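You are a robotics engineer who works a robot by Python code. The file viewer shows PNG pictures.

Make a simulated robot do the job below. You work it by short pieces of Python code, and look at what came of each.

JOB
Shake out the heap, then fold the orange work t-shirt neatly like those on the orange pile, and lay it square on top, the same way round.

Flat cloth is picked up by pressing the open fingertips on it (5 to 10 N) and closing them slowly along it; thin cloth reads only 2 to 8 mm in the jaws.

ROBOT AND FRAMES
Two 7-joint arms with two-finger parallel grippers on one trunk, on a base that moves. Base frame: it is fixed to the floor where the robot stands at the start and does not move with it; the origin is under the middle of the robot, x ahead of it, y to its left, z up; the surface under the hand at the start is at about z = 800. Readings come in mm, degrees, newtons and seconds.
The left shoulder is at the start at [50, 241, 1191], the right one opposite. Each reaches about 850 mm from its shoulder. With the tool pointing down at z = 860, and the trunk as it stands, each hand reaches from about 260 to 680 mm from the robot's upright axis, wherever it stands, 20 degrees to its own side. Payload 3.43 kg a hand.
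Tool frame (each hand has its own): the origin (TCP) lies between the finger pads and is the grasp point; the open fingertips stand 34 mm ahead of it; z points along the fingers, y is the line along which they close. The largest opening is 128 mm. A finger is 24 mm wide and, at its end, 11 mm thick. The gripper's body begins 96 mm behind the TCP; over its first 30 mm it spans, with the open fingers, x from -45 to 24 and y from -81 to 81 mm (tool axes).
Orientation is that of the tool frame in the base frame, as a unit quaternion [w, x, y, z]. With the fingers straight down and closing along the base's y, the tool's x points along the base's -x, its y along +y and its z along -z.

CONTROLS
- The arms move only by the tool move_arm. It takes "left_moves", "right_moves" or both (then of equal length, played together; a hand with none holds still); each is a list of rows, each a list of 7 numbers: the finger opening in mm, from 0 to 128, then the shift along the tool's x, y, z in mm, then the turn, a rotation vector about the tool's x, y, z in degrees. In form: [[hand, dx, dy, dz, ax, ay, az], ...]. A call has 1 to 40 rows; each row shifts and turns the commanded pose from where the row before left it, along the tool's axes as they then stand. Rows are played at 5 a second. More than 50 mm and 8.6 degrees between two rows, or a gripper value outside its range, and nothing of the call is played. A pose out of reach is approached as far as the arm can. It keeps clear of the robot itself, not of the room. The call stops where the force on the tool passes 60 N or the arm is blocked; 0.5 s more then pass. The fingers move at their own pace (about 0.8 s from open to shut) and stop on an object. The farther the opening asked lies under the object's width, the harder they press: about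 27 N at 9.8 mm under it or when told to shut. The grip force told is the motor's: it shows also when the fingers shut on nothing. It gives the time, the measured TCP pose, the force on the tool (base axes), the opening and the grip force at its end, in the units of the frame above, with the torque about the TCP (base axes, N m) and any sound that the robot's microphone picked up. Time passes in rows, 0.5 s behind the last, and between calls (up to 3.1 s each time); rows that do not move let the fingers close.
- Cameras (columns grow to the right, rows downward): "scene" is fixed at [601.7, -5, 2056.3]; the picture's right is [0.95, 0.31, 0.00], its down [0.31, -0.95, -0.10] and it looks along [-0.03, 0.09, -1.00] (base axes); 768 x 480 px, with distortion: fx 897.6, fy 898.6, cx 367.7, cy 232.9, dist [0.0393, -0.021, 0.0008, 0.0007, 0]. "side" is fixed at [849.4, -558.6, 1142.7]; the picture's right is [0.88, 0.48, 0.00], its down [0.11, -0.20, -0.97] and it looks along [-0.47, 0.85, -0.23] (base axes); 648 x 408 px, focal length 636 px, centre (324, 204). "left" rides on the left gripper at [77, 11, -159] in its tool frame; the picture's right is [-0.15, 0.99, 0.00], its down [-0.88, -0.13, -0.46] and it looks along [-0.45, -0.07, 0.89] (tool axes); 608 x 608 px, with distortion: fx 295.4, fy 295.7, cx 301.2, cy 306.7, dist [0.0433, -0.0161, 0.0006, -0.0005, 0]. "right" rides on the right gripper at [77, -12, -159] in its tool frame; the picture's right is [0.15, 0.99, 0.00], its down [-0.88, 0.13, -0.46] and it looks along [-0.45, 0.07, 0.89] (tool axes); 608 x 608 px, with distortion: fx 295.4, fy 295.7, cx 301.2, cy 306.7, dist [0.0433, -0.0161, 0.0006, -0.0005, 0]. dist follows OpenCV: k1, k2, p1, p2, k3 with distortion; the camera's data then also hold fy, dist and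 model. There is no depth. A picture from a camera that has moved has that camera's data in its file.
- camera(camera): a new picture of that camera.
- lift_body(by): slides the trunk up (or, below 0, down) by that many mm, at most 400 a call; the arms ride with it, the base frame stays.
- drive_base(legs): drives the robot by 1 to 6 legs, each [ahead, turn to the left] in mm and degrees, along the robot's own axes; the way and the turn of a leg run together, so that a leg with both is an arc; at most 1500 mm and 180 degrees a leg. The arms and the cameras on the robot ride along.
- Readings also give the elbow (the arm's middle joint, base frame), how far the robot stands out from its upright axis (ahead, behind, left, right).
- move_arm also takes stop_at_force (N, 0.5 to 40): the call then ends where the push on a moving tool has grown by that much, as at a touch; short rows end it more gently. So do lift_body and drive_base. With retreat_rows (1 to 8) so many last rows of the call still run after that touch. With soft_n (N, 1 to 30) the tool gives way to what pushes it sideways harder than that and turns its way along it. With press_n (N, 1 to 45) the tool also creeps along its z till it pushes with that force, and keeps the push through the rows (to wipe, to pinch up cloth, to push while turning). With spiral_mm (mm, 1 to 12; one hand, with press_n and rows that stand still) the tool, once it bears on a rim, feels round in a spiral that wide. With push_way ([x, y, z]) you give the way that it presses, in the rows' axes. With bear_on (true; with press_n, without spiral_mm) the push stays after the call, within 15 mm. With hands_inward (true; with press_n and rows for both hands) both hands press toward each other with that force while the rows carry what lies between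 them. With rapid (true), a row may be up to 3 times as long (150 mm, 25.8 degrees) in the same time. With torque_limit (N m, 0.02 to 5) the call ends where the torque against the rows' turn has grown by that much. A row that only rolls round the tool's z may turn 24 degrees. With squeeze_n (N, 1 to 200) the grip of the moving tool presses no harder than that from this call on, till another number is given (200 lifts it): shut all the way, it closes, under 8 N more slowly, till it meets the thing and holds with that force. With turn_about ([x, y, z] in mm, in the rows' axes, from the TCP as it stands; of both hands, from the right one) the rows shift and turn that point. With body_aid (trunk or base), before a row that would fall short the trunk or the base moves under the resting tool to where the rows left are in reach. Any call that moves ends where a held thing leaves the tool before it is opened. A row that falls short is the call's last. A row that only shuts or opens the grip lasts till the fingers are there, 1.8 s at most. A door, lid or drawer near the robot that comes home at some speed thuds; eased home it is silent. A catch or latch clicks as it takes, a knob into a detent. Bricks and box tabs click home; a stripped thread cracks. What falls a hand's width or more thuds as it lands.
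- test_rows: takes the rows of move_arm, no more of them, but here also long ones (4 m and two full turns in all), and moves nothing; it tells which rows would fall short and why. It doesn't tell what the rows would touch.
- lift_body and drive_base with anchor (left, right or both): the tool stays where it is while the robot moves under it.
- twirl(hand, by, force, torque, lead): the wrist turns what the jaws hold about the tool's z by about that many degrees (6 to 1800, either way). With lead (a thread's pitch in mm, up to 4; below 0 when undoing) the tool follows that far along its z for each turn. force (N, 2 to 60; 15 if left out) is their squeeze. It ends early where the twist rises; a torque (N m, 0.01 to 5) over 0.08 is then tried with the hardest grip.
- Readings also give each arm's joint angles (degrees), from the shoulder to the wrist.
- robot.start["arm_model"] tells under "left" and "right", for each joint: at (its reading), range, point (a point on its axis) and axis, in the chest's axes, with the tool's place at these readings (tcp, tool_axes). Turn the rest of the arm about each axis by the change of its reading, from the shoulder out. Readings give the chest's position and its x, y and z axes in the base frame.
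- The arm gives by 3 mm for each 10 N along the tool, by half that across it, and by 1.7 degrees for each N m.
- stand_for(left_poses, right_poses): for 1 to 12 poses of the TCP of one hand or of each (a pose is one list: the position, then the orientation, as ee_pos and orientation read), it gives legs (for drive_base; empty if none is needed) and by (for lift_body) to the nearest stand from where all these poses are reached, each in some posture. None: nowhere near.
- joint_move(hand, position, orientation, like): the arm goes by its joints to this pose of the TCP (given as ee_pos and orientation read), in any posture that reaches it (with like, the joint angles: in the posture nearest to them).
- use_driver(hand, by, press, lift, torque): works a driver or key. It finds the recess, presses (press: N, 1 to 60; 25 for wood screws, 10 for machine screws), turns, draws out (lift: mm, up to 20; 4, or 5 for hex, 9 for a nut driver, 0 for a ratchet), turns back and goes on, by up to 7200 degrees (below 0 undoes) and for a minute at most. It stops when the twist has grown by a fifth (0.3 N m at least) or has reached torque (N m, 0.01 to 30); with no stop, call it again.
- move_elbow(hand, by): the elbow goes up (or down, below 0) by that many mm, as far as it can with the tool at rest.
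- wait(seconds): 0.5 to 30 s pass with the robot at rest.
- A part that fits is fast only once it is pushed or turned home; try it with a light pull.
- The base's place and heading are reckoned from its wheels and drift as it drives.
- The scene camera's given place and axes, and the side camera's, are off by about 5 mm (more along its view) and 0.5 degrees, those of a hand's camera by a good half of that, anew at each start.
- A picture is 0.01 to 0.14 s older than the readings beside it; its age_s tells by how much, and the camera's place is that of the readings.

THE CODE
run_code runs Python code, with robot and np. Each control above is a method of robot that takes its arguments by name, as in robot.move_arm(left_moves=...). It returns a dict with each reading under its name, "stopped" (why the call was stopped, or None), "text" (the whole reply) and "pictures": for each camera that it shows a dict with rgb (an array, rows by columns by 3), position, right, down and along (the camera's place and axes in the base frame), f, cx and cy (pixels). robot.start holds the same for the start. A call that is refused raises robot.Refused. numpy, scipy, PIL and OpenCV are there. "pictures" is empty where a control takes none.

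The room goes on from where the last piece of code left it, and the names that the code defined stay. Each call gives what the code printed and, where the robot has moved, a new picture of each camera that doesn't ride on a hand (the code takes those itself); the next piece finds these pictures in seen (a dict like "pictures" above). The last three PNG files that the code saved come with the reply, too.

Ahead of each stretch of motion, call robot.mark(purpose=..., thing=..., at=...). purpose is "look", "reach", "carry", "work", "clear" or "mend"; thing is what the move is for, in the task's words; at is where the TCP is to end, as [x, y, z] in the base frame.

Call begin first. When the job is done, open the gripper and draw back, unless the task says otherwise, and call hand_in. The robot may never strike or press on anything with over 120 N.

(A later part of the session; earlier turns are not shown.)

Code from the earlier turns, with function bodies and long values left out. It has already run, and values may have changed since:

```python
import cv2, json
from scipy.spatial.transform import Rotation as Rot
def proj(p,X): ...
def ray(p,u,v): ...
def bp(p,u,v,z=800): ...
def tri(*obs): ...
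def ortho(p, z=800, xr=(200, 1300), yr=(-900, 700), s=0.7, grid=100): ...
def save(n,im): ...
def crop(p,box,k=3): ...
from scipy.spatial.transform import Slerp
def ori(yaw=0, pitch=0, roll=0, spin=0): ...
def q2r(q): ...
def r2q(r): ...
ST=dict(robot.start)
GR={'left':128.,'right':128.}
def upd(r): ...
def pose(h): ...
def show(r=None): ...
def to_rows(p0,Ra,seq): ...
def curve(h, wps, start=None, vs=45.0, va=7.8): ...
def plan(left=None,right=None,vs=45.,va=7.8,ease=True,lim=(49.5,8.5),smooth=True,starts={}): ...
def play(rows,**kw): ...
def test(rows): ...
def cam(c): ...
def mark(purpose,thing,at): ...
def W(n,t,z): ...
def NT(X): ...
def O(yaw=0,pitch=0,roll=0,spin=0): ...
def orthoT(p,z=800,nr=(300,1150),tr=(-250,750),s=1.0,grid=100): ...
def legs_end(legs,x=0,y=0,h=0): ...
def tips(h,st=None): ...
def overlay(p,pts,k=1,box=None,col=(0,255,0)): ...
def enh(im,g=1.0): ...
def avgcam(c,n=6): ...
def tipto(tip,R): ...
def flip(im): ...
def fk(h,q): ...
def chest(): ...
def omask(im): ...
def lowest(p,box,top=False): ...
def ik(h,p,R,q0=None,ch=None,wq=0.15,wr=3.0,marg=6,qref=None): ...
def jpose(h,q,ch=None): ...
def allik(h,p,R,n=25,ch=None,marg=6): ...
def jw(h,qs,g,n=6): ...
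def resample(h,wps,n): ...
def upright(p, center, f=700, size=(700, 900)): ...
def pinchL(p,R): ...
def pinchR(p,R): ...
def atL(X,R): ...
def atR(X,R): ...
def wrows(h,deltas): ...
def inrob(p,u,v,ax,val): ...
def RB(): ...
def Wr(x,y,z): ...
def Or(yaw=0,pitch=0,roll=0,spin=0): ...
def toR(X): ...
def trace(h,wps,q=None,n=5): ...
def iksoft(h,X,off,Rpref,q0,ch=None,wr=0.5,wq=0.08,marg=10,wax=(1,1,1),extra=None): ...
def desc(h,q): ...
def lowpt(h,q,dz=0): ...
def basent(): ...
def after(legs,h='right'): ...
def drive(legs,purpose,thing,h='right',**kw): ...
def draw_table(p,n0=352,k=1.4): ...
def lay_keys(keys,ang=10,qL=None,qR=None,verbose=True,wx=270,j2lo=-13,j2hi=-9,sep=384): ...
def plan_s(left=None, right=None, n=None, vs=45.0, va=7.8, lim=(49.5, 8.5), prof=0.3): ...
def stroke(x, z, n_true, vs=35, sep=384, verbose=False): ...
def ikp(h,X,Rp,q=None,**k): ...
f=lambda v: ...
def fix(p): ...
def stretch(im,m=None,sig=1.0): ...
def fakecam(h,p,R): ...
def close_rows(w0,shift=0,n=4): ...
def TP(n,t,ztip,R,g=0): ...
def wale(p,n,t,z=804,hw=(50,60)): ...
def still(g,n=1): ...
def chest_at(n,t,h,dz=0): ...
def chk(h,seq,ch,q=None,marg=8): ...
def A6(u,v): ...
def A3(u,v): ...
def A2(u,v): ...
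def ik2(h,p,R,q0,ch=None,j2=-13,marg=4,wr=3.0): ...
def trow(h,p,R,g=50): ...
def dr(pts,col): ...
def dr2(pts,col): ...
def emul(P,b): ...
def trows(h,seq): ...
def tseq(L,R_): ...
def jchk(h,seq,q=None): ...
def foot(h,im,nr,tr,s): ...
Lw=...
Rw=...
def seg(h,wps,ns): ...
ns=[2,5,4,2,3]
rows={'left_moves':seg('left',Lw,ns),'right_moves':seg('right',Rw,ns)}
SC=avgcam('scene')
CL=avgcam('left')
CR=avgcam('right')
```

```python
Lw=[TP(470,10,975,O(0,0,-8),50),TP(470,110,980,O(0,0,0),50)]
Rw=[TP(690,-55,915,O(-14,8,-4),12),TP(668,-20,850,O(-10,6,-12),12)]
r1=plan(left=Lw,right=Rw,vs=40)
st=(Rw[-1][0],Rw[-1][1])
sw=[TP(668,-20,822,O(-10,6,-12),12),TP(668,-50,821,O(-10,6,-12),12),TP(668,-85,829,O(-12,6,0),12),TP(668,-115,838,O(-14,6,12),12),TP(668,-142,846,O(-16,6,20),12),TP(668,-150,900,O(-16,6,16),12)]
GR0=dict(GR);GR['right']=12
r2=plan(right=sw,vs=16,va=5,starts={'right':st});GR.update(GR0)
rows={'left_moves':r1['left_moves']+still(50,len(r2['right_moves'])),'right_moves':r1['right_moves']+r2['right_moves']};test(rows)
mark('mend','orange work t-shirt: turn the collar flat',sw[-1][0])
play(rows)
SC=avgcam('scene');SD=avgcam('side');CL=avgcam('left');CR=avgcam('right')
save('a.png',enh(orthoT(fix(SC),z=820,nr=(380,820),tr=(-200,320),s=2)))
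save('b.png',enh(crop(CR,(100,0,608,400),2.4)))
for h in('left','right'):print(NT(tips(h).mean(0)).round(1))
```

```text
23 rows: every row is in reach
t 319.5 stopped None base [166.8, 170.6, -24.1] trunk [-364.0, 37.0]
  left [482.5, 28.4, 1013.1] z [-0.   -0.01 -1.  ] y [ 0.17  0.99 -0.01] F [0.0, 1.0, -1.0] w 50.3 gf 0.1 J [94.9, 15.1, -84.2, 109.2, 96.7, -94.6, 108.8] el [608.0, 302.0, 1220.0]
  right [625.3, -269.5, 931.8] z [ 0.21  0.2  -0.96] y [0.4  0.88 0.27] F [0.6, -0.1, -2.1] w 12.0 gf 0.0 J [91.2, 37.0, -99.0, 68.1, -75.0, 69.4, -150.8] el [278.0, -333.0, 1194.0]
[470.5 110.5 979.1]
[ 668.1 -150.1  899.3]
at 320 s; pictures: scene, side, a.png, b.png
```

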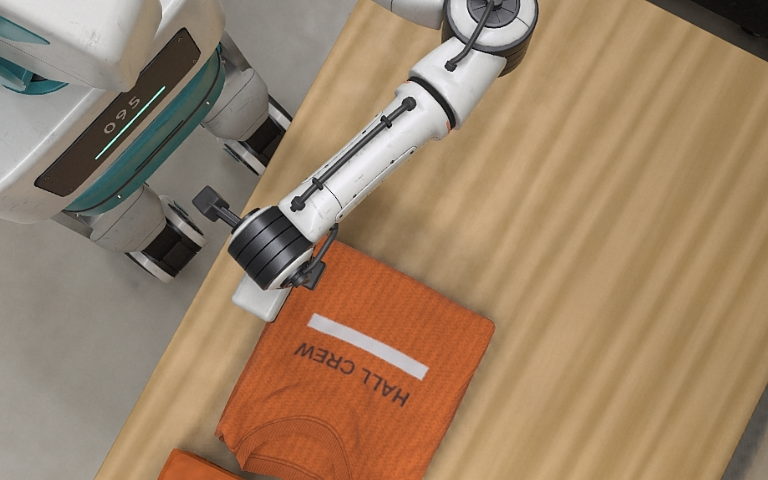

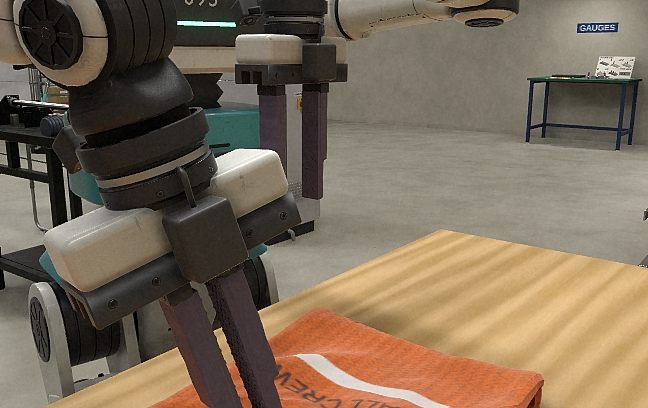

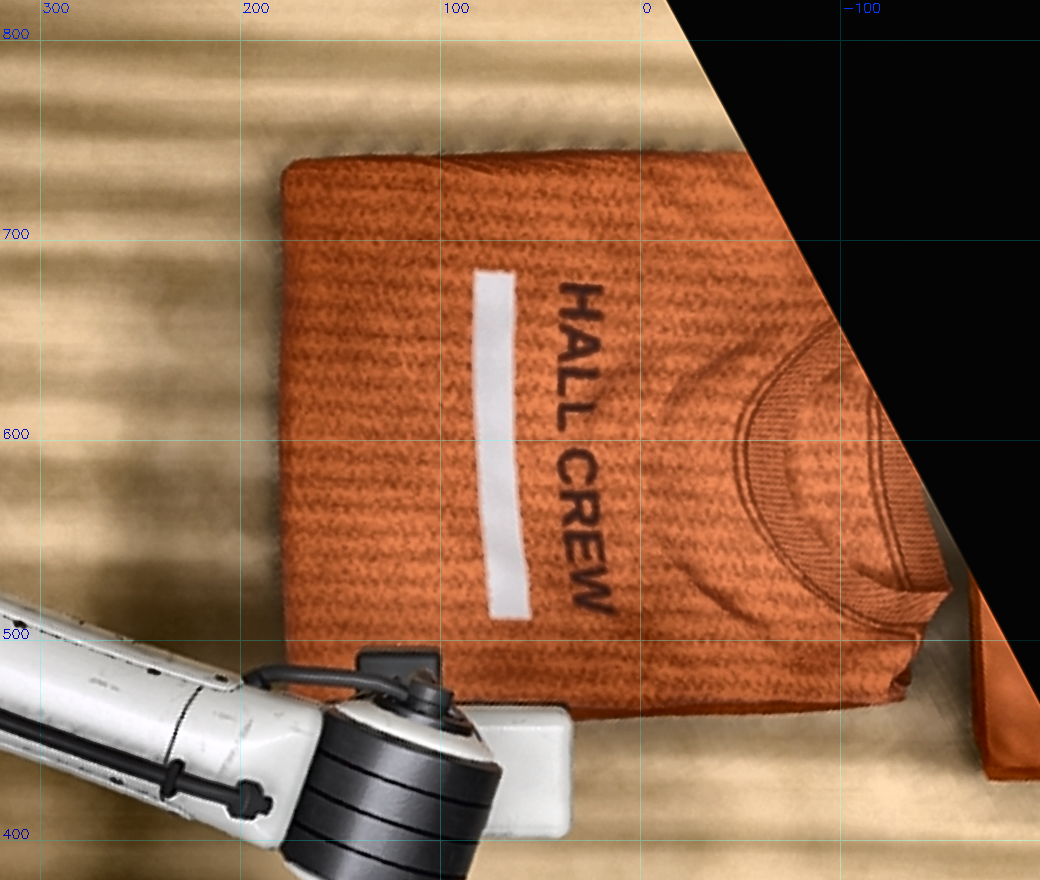

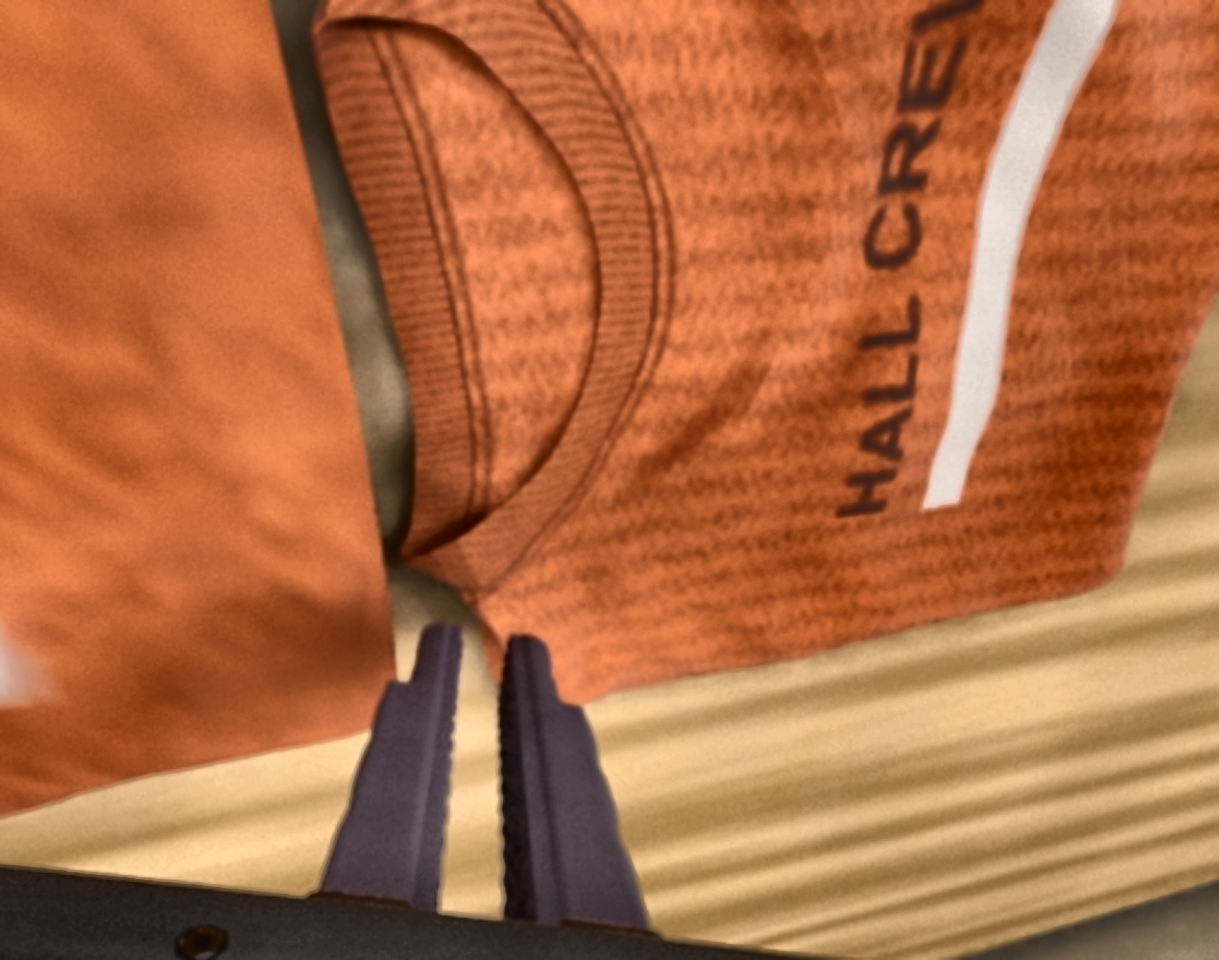

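```python
CRf=CR;SCf=SC
Lw=[(tipto(Wr(520,200,1020),Or(0,0)),Or(0,0),56)]
Rw=[(tipto(Wr(540,-200,985),Or(-10,0)),Or(-10,0),56),(tipto(Wr(390,-120,1020),Or(-10,0)),Or(-10,0),56)]
Lw=[(tipto(Wr(420,130,1000),Or(5,0)),Or(5,0),56)]+Lw
rows=plan_s(left=Lw,right=Rw,vs=45);test(rows)
mark('reach','orange work t-shirt: collar end, to carry it to the pile',Lw[-1][0])
play(rows)
SC=avgcam('scene');SD=avgcam('side');CL=avgcam('left');CR=avgcam('right')
save('a.png',crop(CR,(0,0,608,608),1.6))
save('b.png',enh(orthoT(CR,z=800,nr=(-100,1100),tr=(-1200,400),s=0.8)))
save('c.png',enh(orthoT(fix(SC),z=820,nr=(380,820),tr=(-200,320),s=2)))
print('cart leg',NT(bp(SD,78,292,0)).round(),ST['stands out'])
```

```text
11 rows: every row is in reach
t 322.2 stopped None base [166.8, 170.6, -24.1] trunk [-364.0, 37.0]
  left [719.5, 139.1, 1054.6] z [-0.01  0.   -1.  ] y [0.41 0.91 0.  ] F [-0.6, 0.2, 0.8] w 56.3 gf 0.2 J [97.0, 35.5, -82.9, 82.9, 94.6, -101.9, 48.2] el [612.0, 412.0, 1228.0]
  right [470.1, -98.9, 1054.3] z [ 0.  0. -1.] y [0.56 0.83 0.  ] F [1.6, -1.2, 0.3] w 56.6 gf 0.1 J [114.5, 35.3, -100.1, 112.2, -69.9, 86.7, -95.3] el [265.0, -319.0, 1300.0]
cart leg [-1838.  1125.     0.] [570.0, 280.0, 470.0, 470.0]
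at 322 s; pictures: scene, side, a.png, b.png, c.png
```

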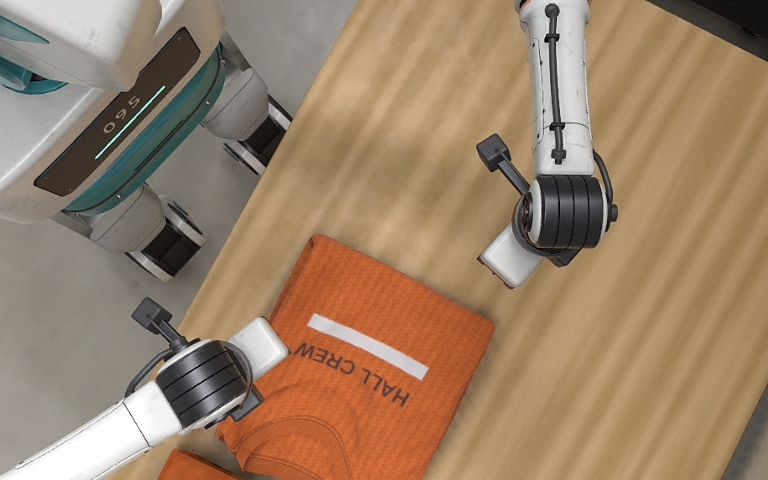

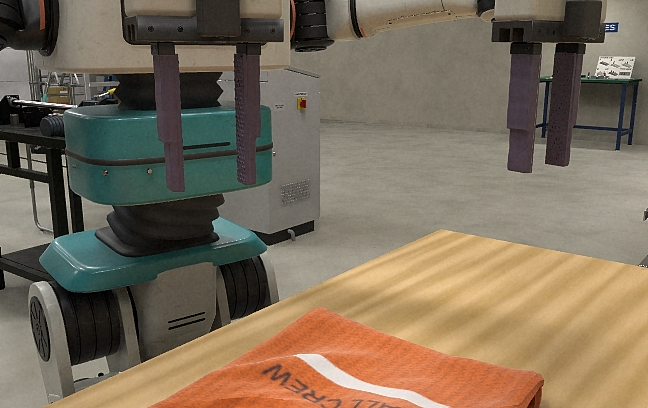

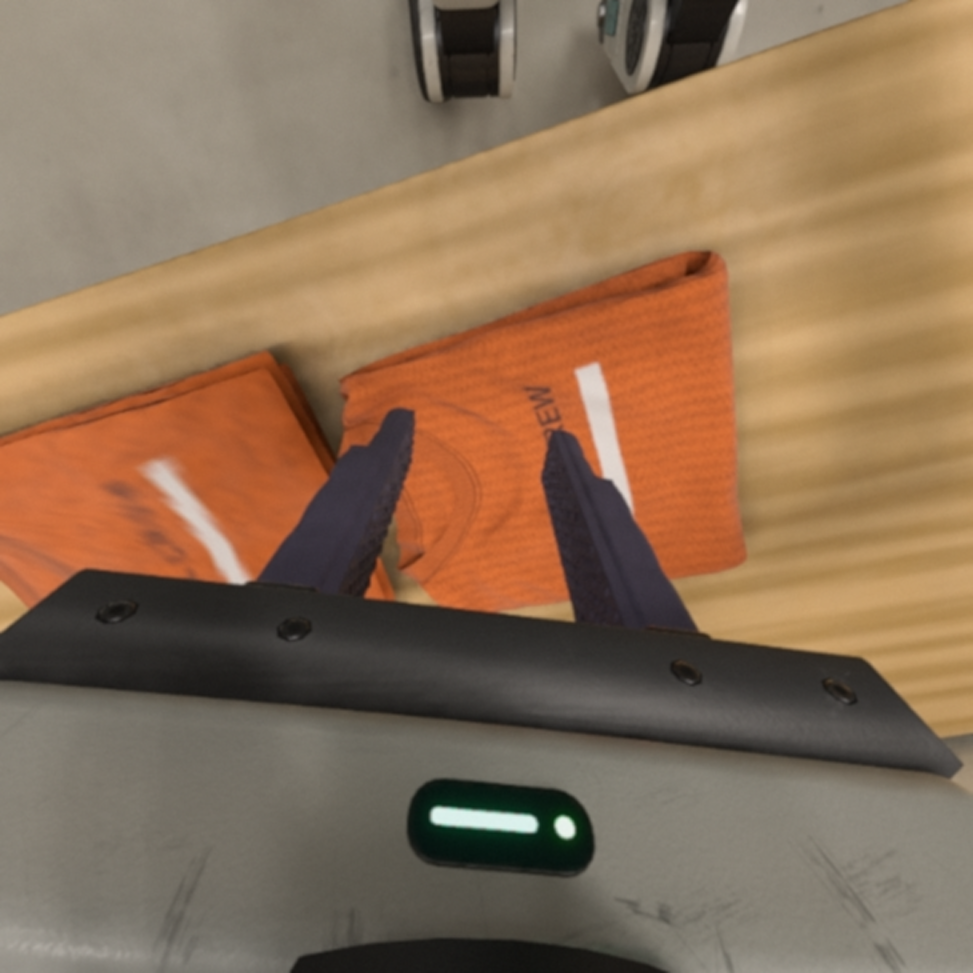

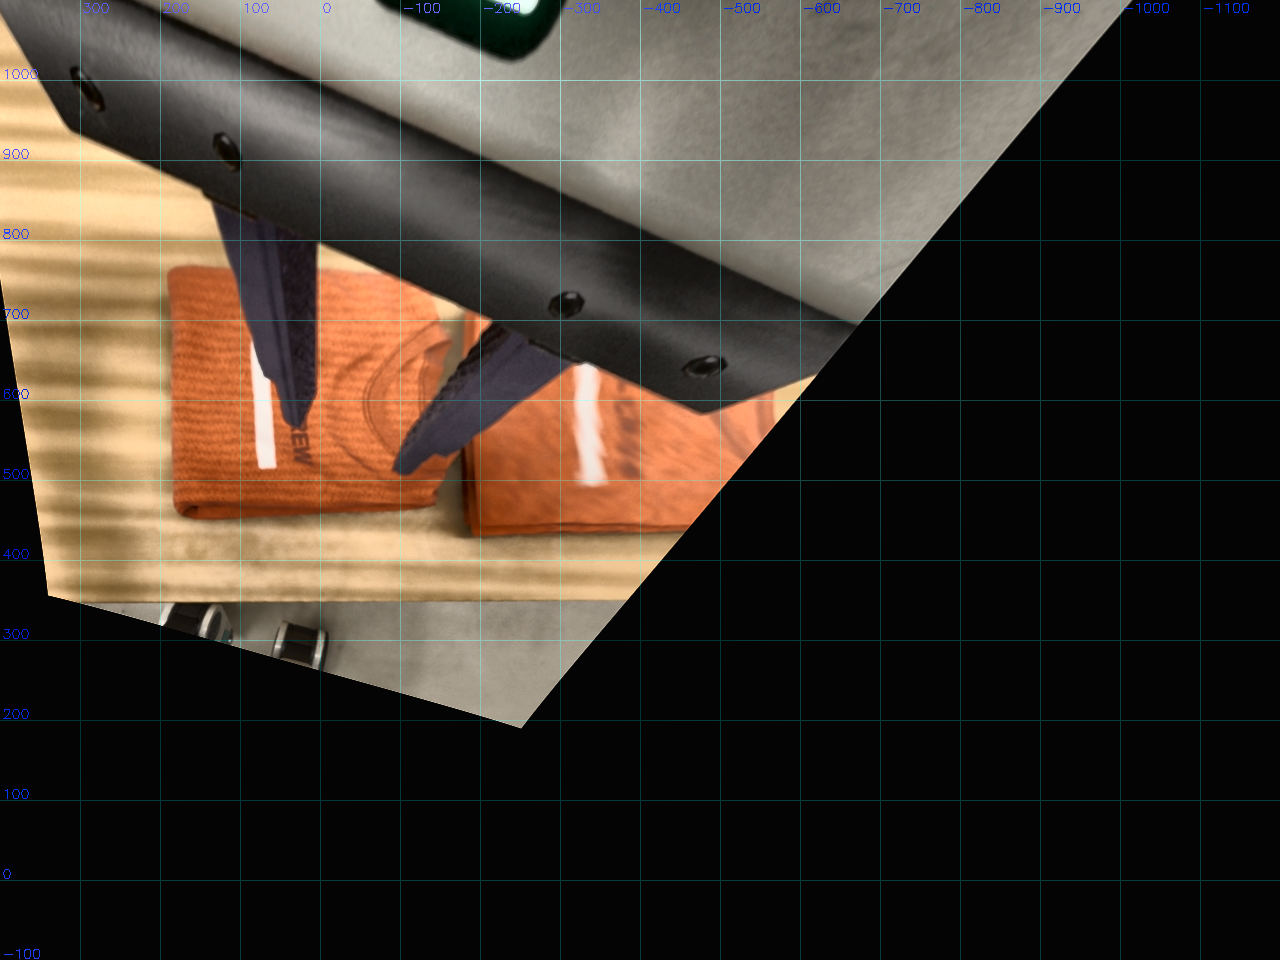

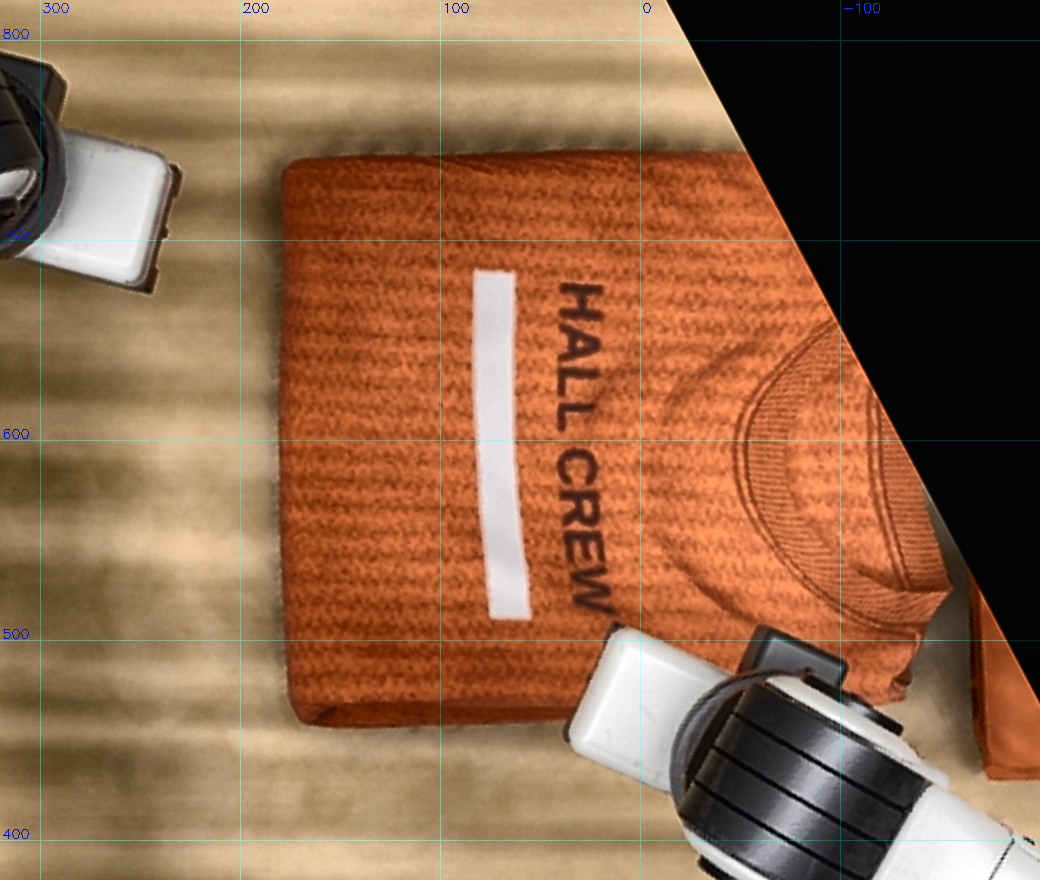

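```python
drive([[-50,-76],[440,0]],'reach','orange work t-shirt: collar end, to carry it to the pile',h='left')
CL=avgcam('left');CR=avgcam('right')
save('a.png',np.hstack([crop(CL,(0,0,608,450),1.2),crop(CR,(0,0,608,450),1.2)]))
save('b.png',enh(orthoT(CL,z=800,nr=(0,1100),tr=(-1300,-300),s=0.9)))
```

```text
t 327.9 stopped None base [54.1, -216.2, -100.7] trunk [-365.0, 36.0]
  left [152.8, -770.4, 1053.7] z [ 0.    0.01 -1.  ] y [ 0.98 -0.19  0.  ] F [-0.4, -0.4, -0.2] w 56.3 gf 0.1 J [96.9, 35.4, -82.9, 82.8, 94.5, -102.0, 48.2] el [394.0, -602.0, 1228.0]
  right [-136.7, -581.4, 1053.8] z [ 0.  0. -1.] y [ 0.93 -0.36  0.  ] F [0.3, 1.1, 0.2] w 56.6 gf 0.0 J [114.4, 35.4, -100.0, 112.0, -69.8, 86.9, -95.6] el [-397.0, -430.0, 1300.0]
base n,t,h [  90.4 -203.7  -90.8]
at 328 s; pictures: scene, side, a.png, b.png
```

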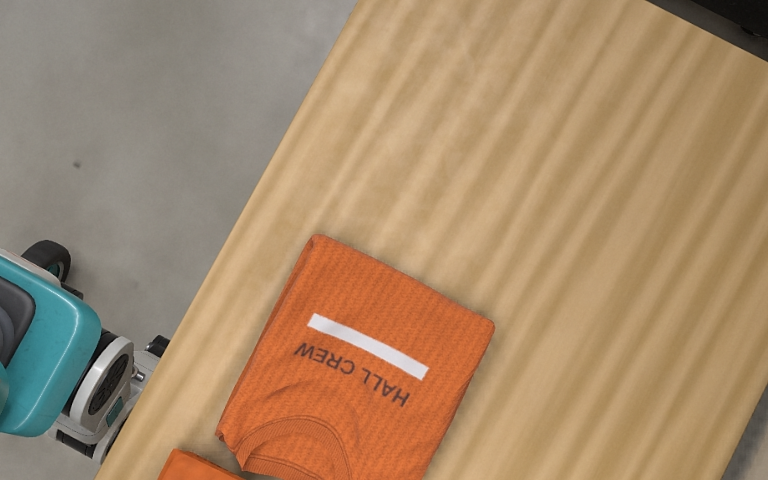

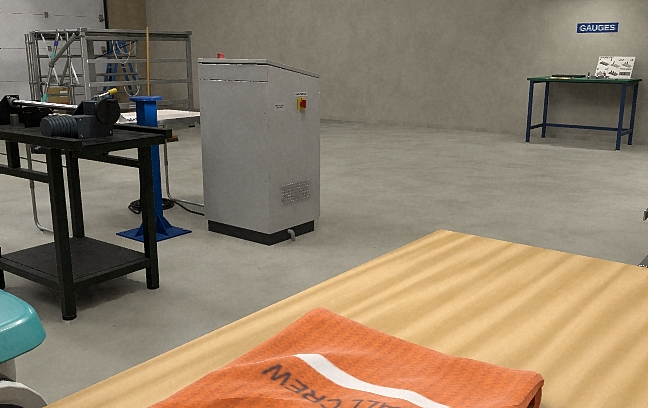

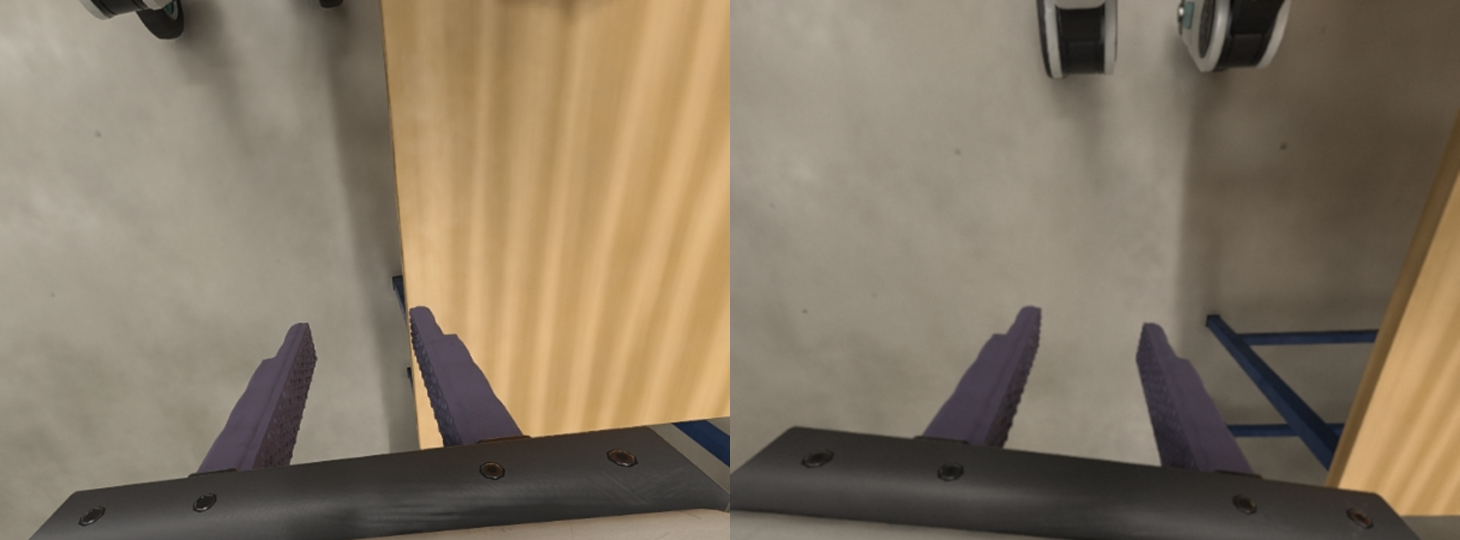

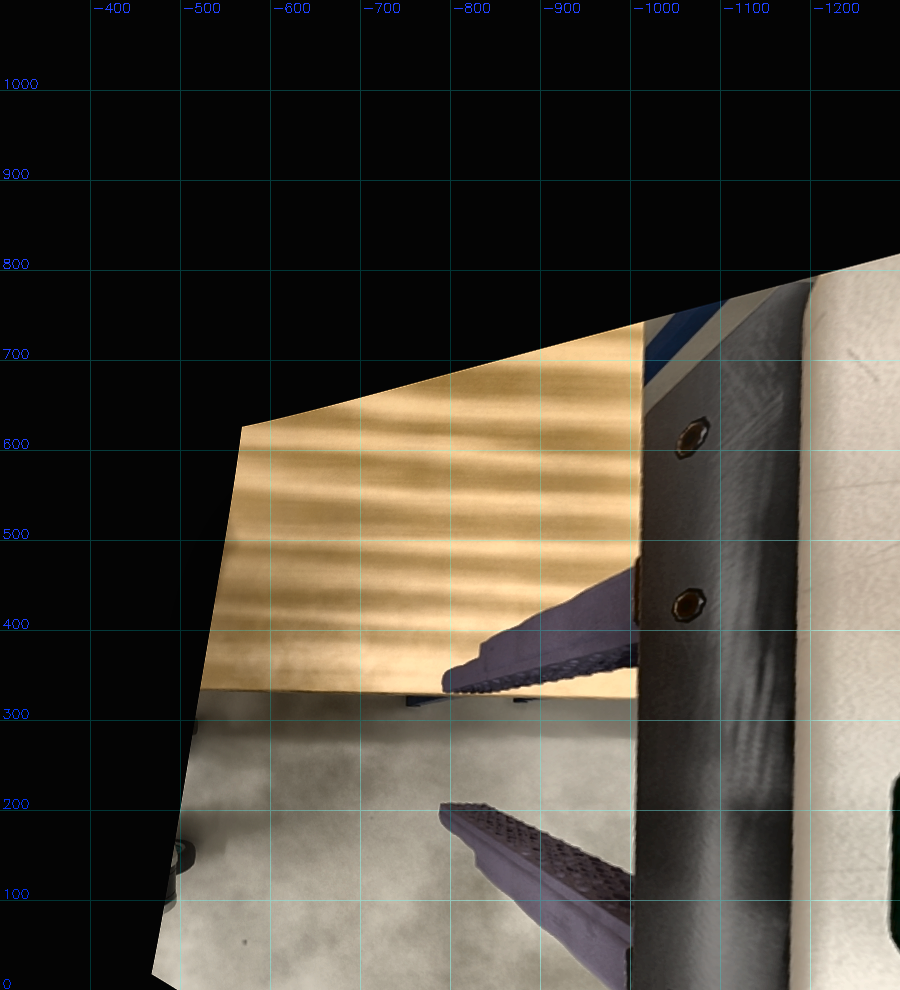

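```python
drive([[55,89]],'reach','orange work t-shirt: collar end, to carry it to the pile',h='left')
CL=avgcam('left');CR=avgcam('right');SC=avgcam('scene')
CLp,CRp=CL,CR
save('a.png',enh(orthoT(CR,z=850,nr=(300,800),tr=(-620,0),s=2,grid=50)))
save('b.png',enh(orthoT(CL,z=820,nr=(400,850),tr=(-450,220),s=1.9,grid=50)))
save('c.png',np.hstack([crop(CL,(0,0,608,450),1.2),crop(CR,(0,0,608,450),1.2)]))
print(NT(CR['position']).round(),NT(CL['position']).round())
```

```text
t 332.3 stopped None base [83.2, -261.9, -12.2] trunk [-365.0, 36.0]
  left [634.1, -176.0, 1054.6] z [-0.  0. -1.] y [ 0.21  0.98 -0.  ] F [-0.5, 0.8, 0.6] w 56.3 gf 0.0 J [96.9, 35.5, -82.8, 82.9, 94.4, -102.0, 48.2] el [473.0, 69.0, 1228.0]
  right [438.9, -461.0, 1054.4] z [-0.  0. -1.] y [0.38 0.93 0.  ] F [1.3, 0.1, -0.4] w 56.6 gf 0.0 J [114.4, 35.4, -99.9, 112.1, -69.9, 86.8, -95.5] el [283.0, -718.0, 1300.0]
base n,t,h [ 126.9 -243.7   -2.3]
[ 433. -374. 1213.] [ 579.  -50. 1214.]
at 332 s; pictures: scene, side, a.png, b.png, c.png
```

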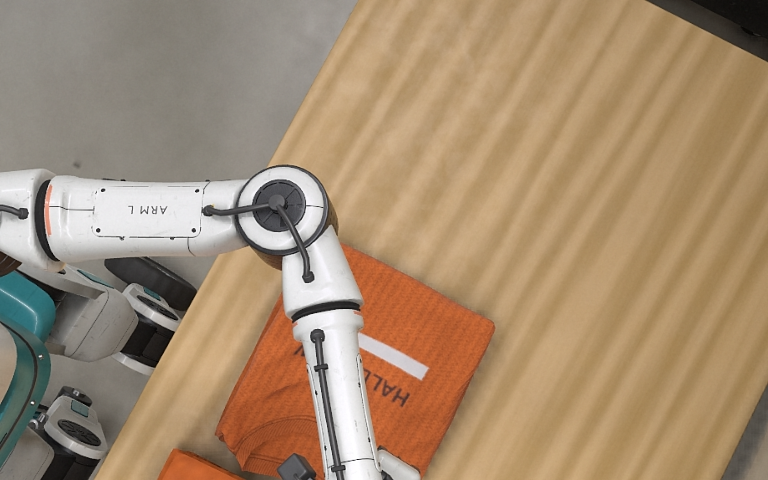

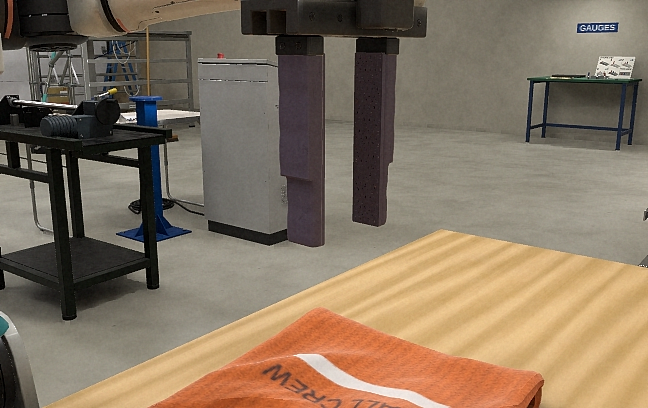

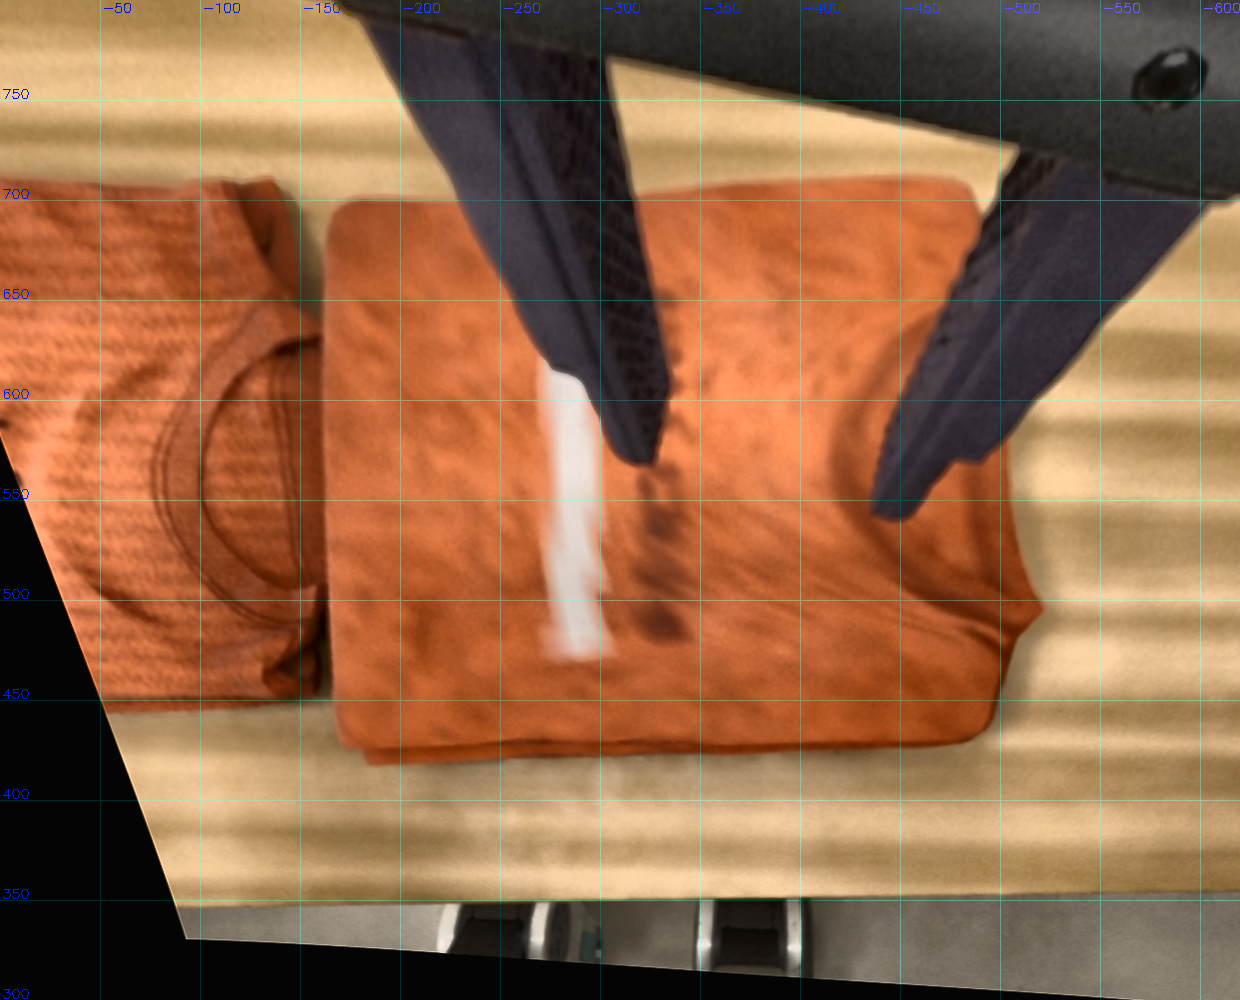

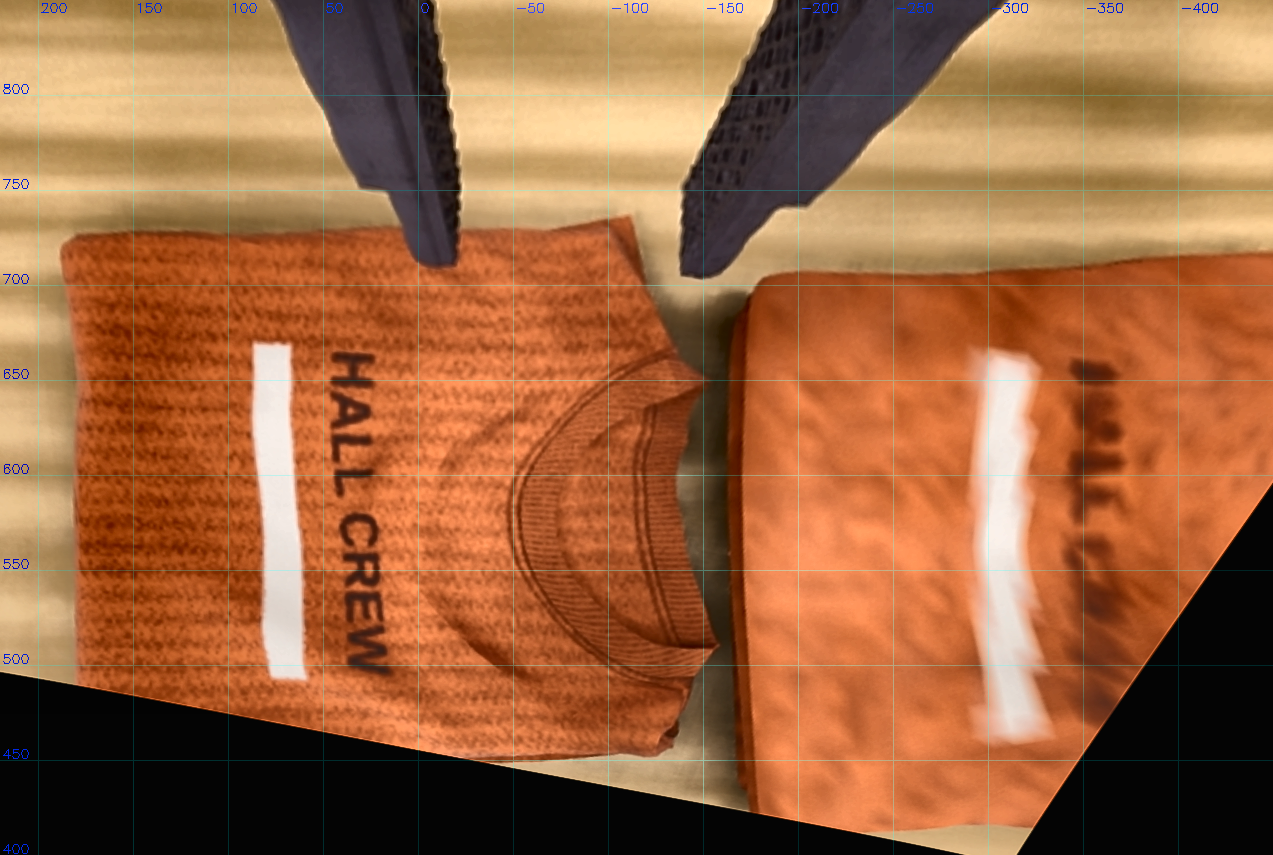

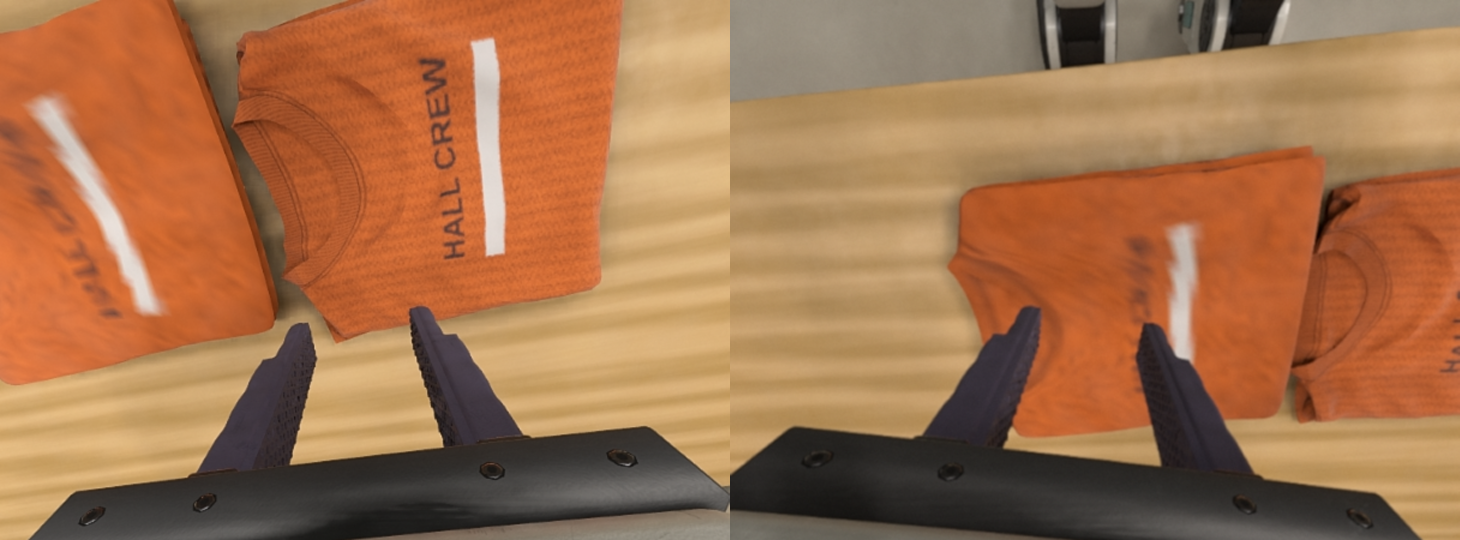

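```python
def ncc(a,b,m=None):
    a=a.astype(np.float32);b=b.astype(np.float32)
    f=lambda x:cv2.GaussianBlur(x,(0,0),2)-cv2.GaussianBlur(x,(0,0),12)
    a=f(a[...,1]);b=f(b[...,1]);a=a-a.mean();b=b-b.mean();return (a*b).sum()/np.sqrt((a*a).sum()*(b*b).sum())
print('pile',[(z,round(float(ncc(orthoT(CLp,z,(455,545),(-350,-230),1,0),orthoT(CRp,z,(455,545),(-350,-230),1,0))),2)) for z in range(836,872,3)])
print('shirt collar',[(z,round(float(ncc(orthoT(CLp,z,(490,660),(-120,-40),1,0),orthoT(CRp,z,(490,660),(-120,-40),1,0))),2)) for z in range(804,836,3)])
a=enh(orthoT(CLp,z=815,nr=(650,760),tr=(-190,-50),s=5,grid=50));b=enh(orthoT(CRp,z=815,nr=(650,760),tr=(-190,-50),s=5,grid=50))
c=enh(orthoT(CLp,z=815,nr=(420,530),tr=(-190,-50),s=5,grid=50));d=enh(orthoT(CRp,z=815,nr=(420,530),tr=(-190,-50),s=5,grid=50))
save('a.png',np.vstack([np.hstack([a,b]),np.hstack([c,d])]))
```

```text
pile [(836, -0.24), (839, -0.06), (842, 0.16), (845, 0.4), (848, 0.62), (851, 0.77), (854, 0.82), (857, 0.75), (860, 0.57), (863, 0.33), (866, 0.09), (869, -0.11)]
shirt collar [(804, 0.08), (807, 0.12), (810, 0.22), (813, 0.35), (816, 0.46), (819, 0.53), (822, 0.52), (825, 0.4), (828, 0.24), (831, 0.1), (834, 0.03)]
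at 332 s; pictures: a.png
```

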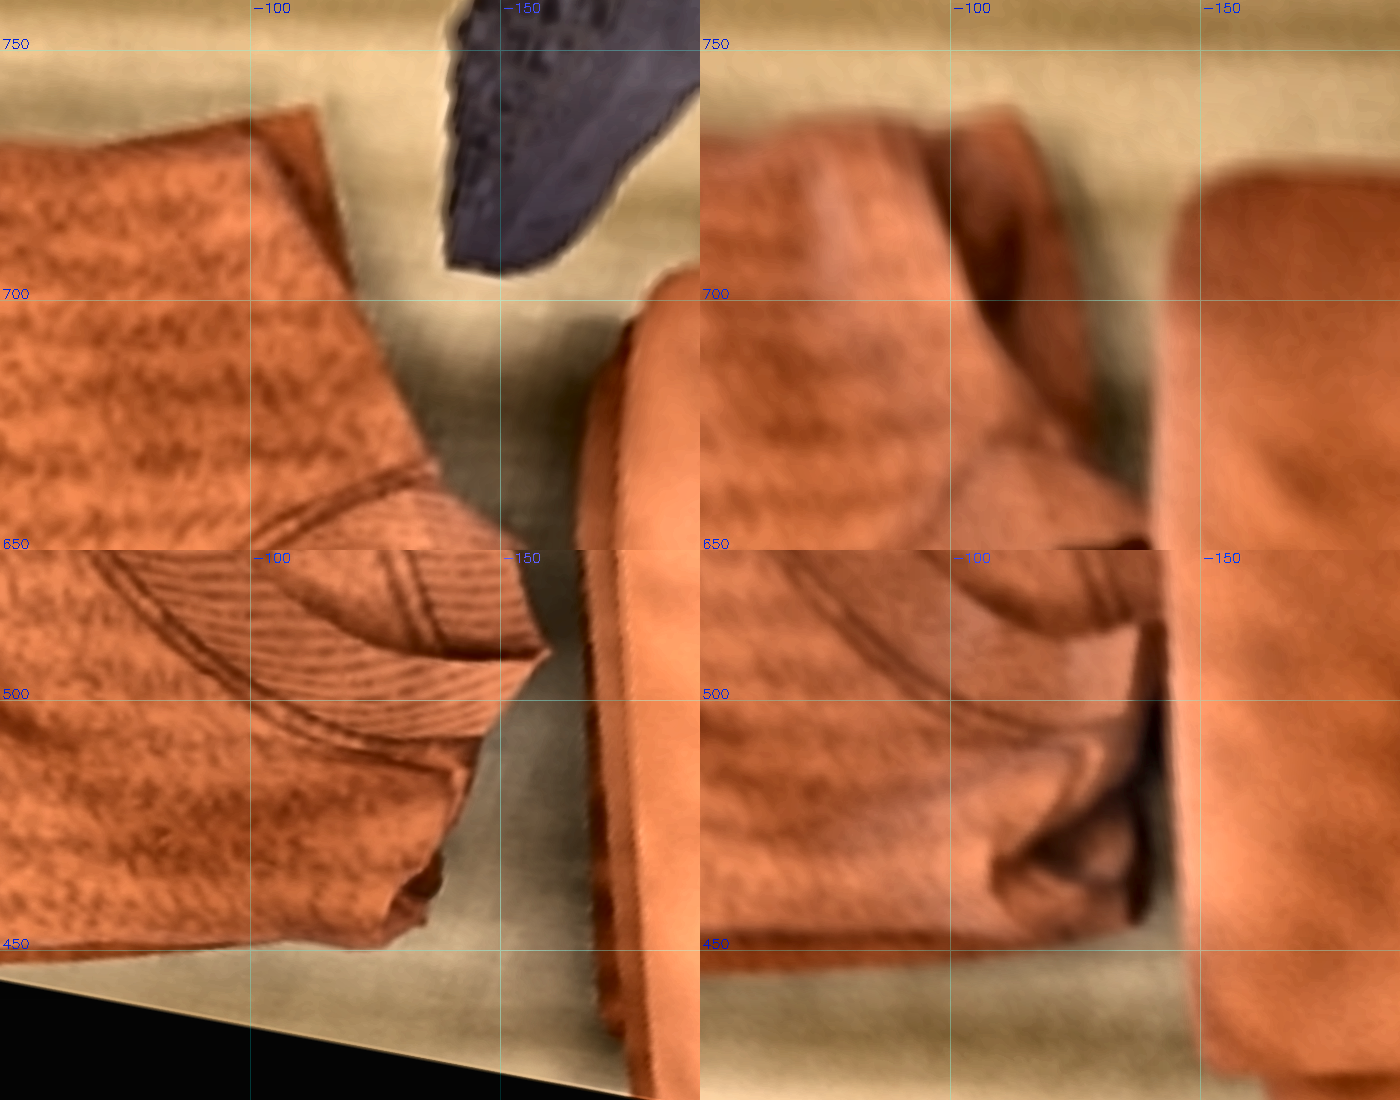

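```python
Lw=[TP(700,-92,950,O(0,5,4),48),TP(714,-99,872,O(0,6,6),48)]
Rw=[TP(478,-170,950,O(-4,0,4),46),TP(470,-118,872,O(0,0,4),46)]
rows=plan_s(left=Lw,right=Rw,vs=42);test(rows)
mark('reach','orange work t-shirt: both corners of the collar end',Lw[-1][0])
play(rows)
CL=avgcam('left');CR=avgcam('right')
a=foot('left',enh(orthoT(CL,z=815,nr=(630,780),tr=(-200,-20),s=4,grid=50)),(630,780),(-200,-20),4)
b=foot('right',enh(orthoT(CR,z=815,nr=(400,550),tr=(-200,-20),s=4,grid=50)),(400,550),(-200,-20),4)
save('a.png',np.hstack([a,b]))
save('b.png',np.hstack([enh(crop(CL,(150,130,458,380),2.3)),enh(crop(CR,(150,130,458,380),2.3))]))
print(NT(CR['position']).round(),NT(CL['position']).round())
```

```text
11 rows: every row is in reach
t 335.0 stopped None base [83.3, -261.9, -12.1] trunk [-365.0, 36.0]
  left [682.5, -223.0, 905.2] z [ 0.12  0.08 -0.99] y [0.16 0.98 0.1 ] F [-0.2, -0.9, 0.8] w 48.3 gf 0.2 J [84.1, 23.6, -91.1, 71.5, 77.5, -85.8, 51.1] el [489.0, 6.0, 1167.0]
  right [442.6, -199.2, 905.5] z [ 0.01  0.07 -1.  ] y [0.17 0.98 0.07] F [0.4, 1.8, -0.1] w 45.5 gf 0.0 J [97.0, -10.2, -106.6, 87.9, -82.1, 68.6, -86.4] el [390.0, -499.0, 1228.0]
[ 393. -143. 1063.] [ 618. -107. 1055.]
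at 335 s; pictures: scene, side, a.png, b.png
```

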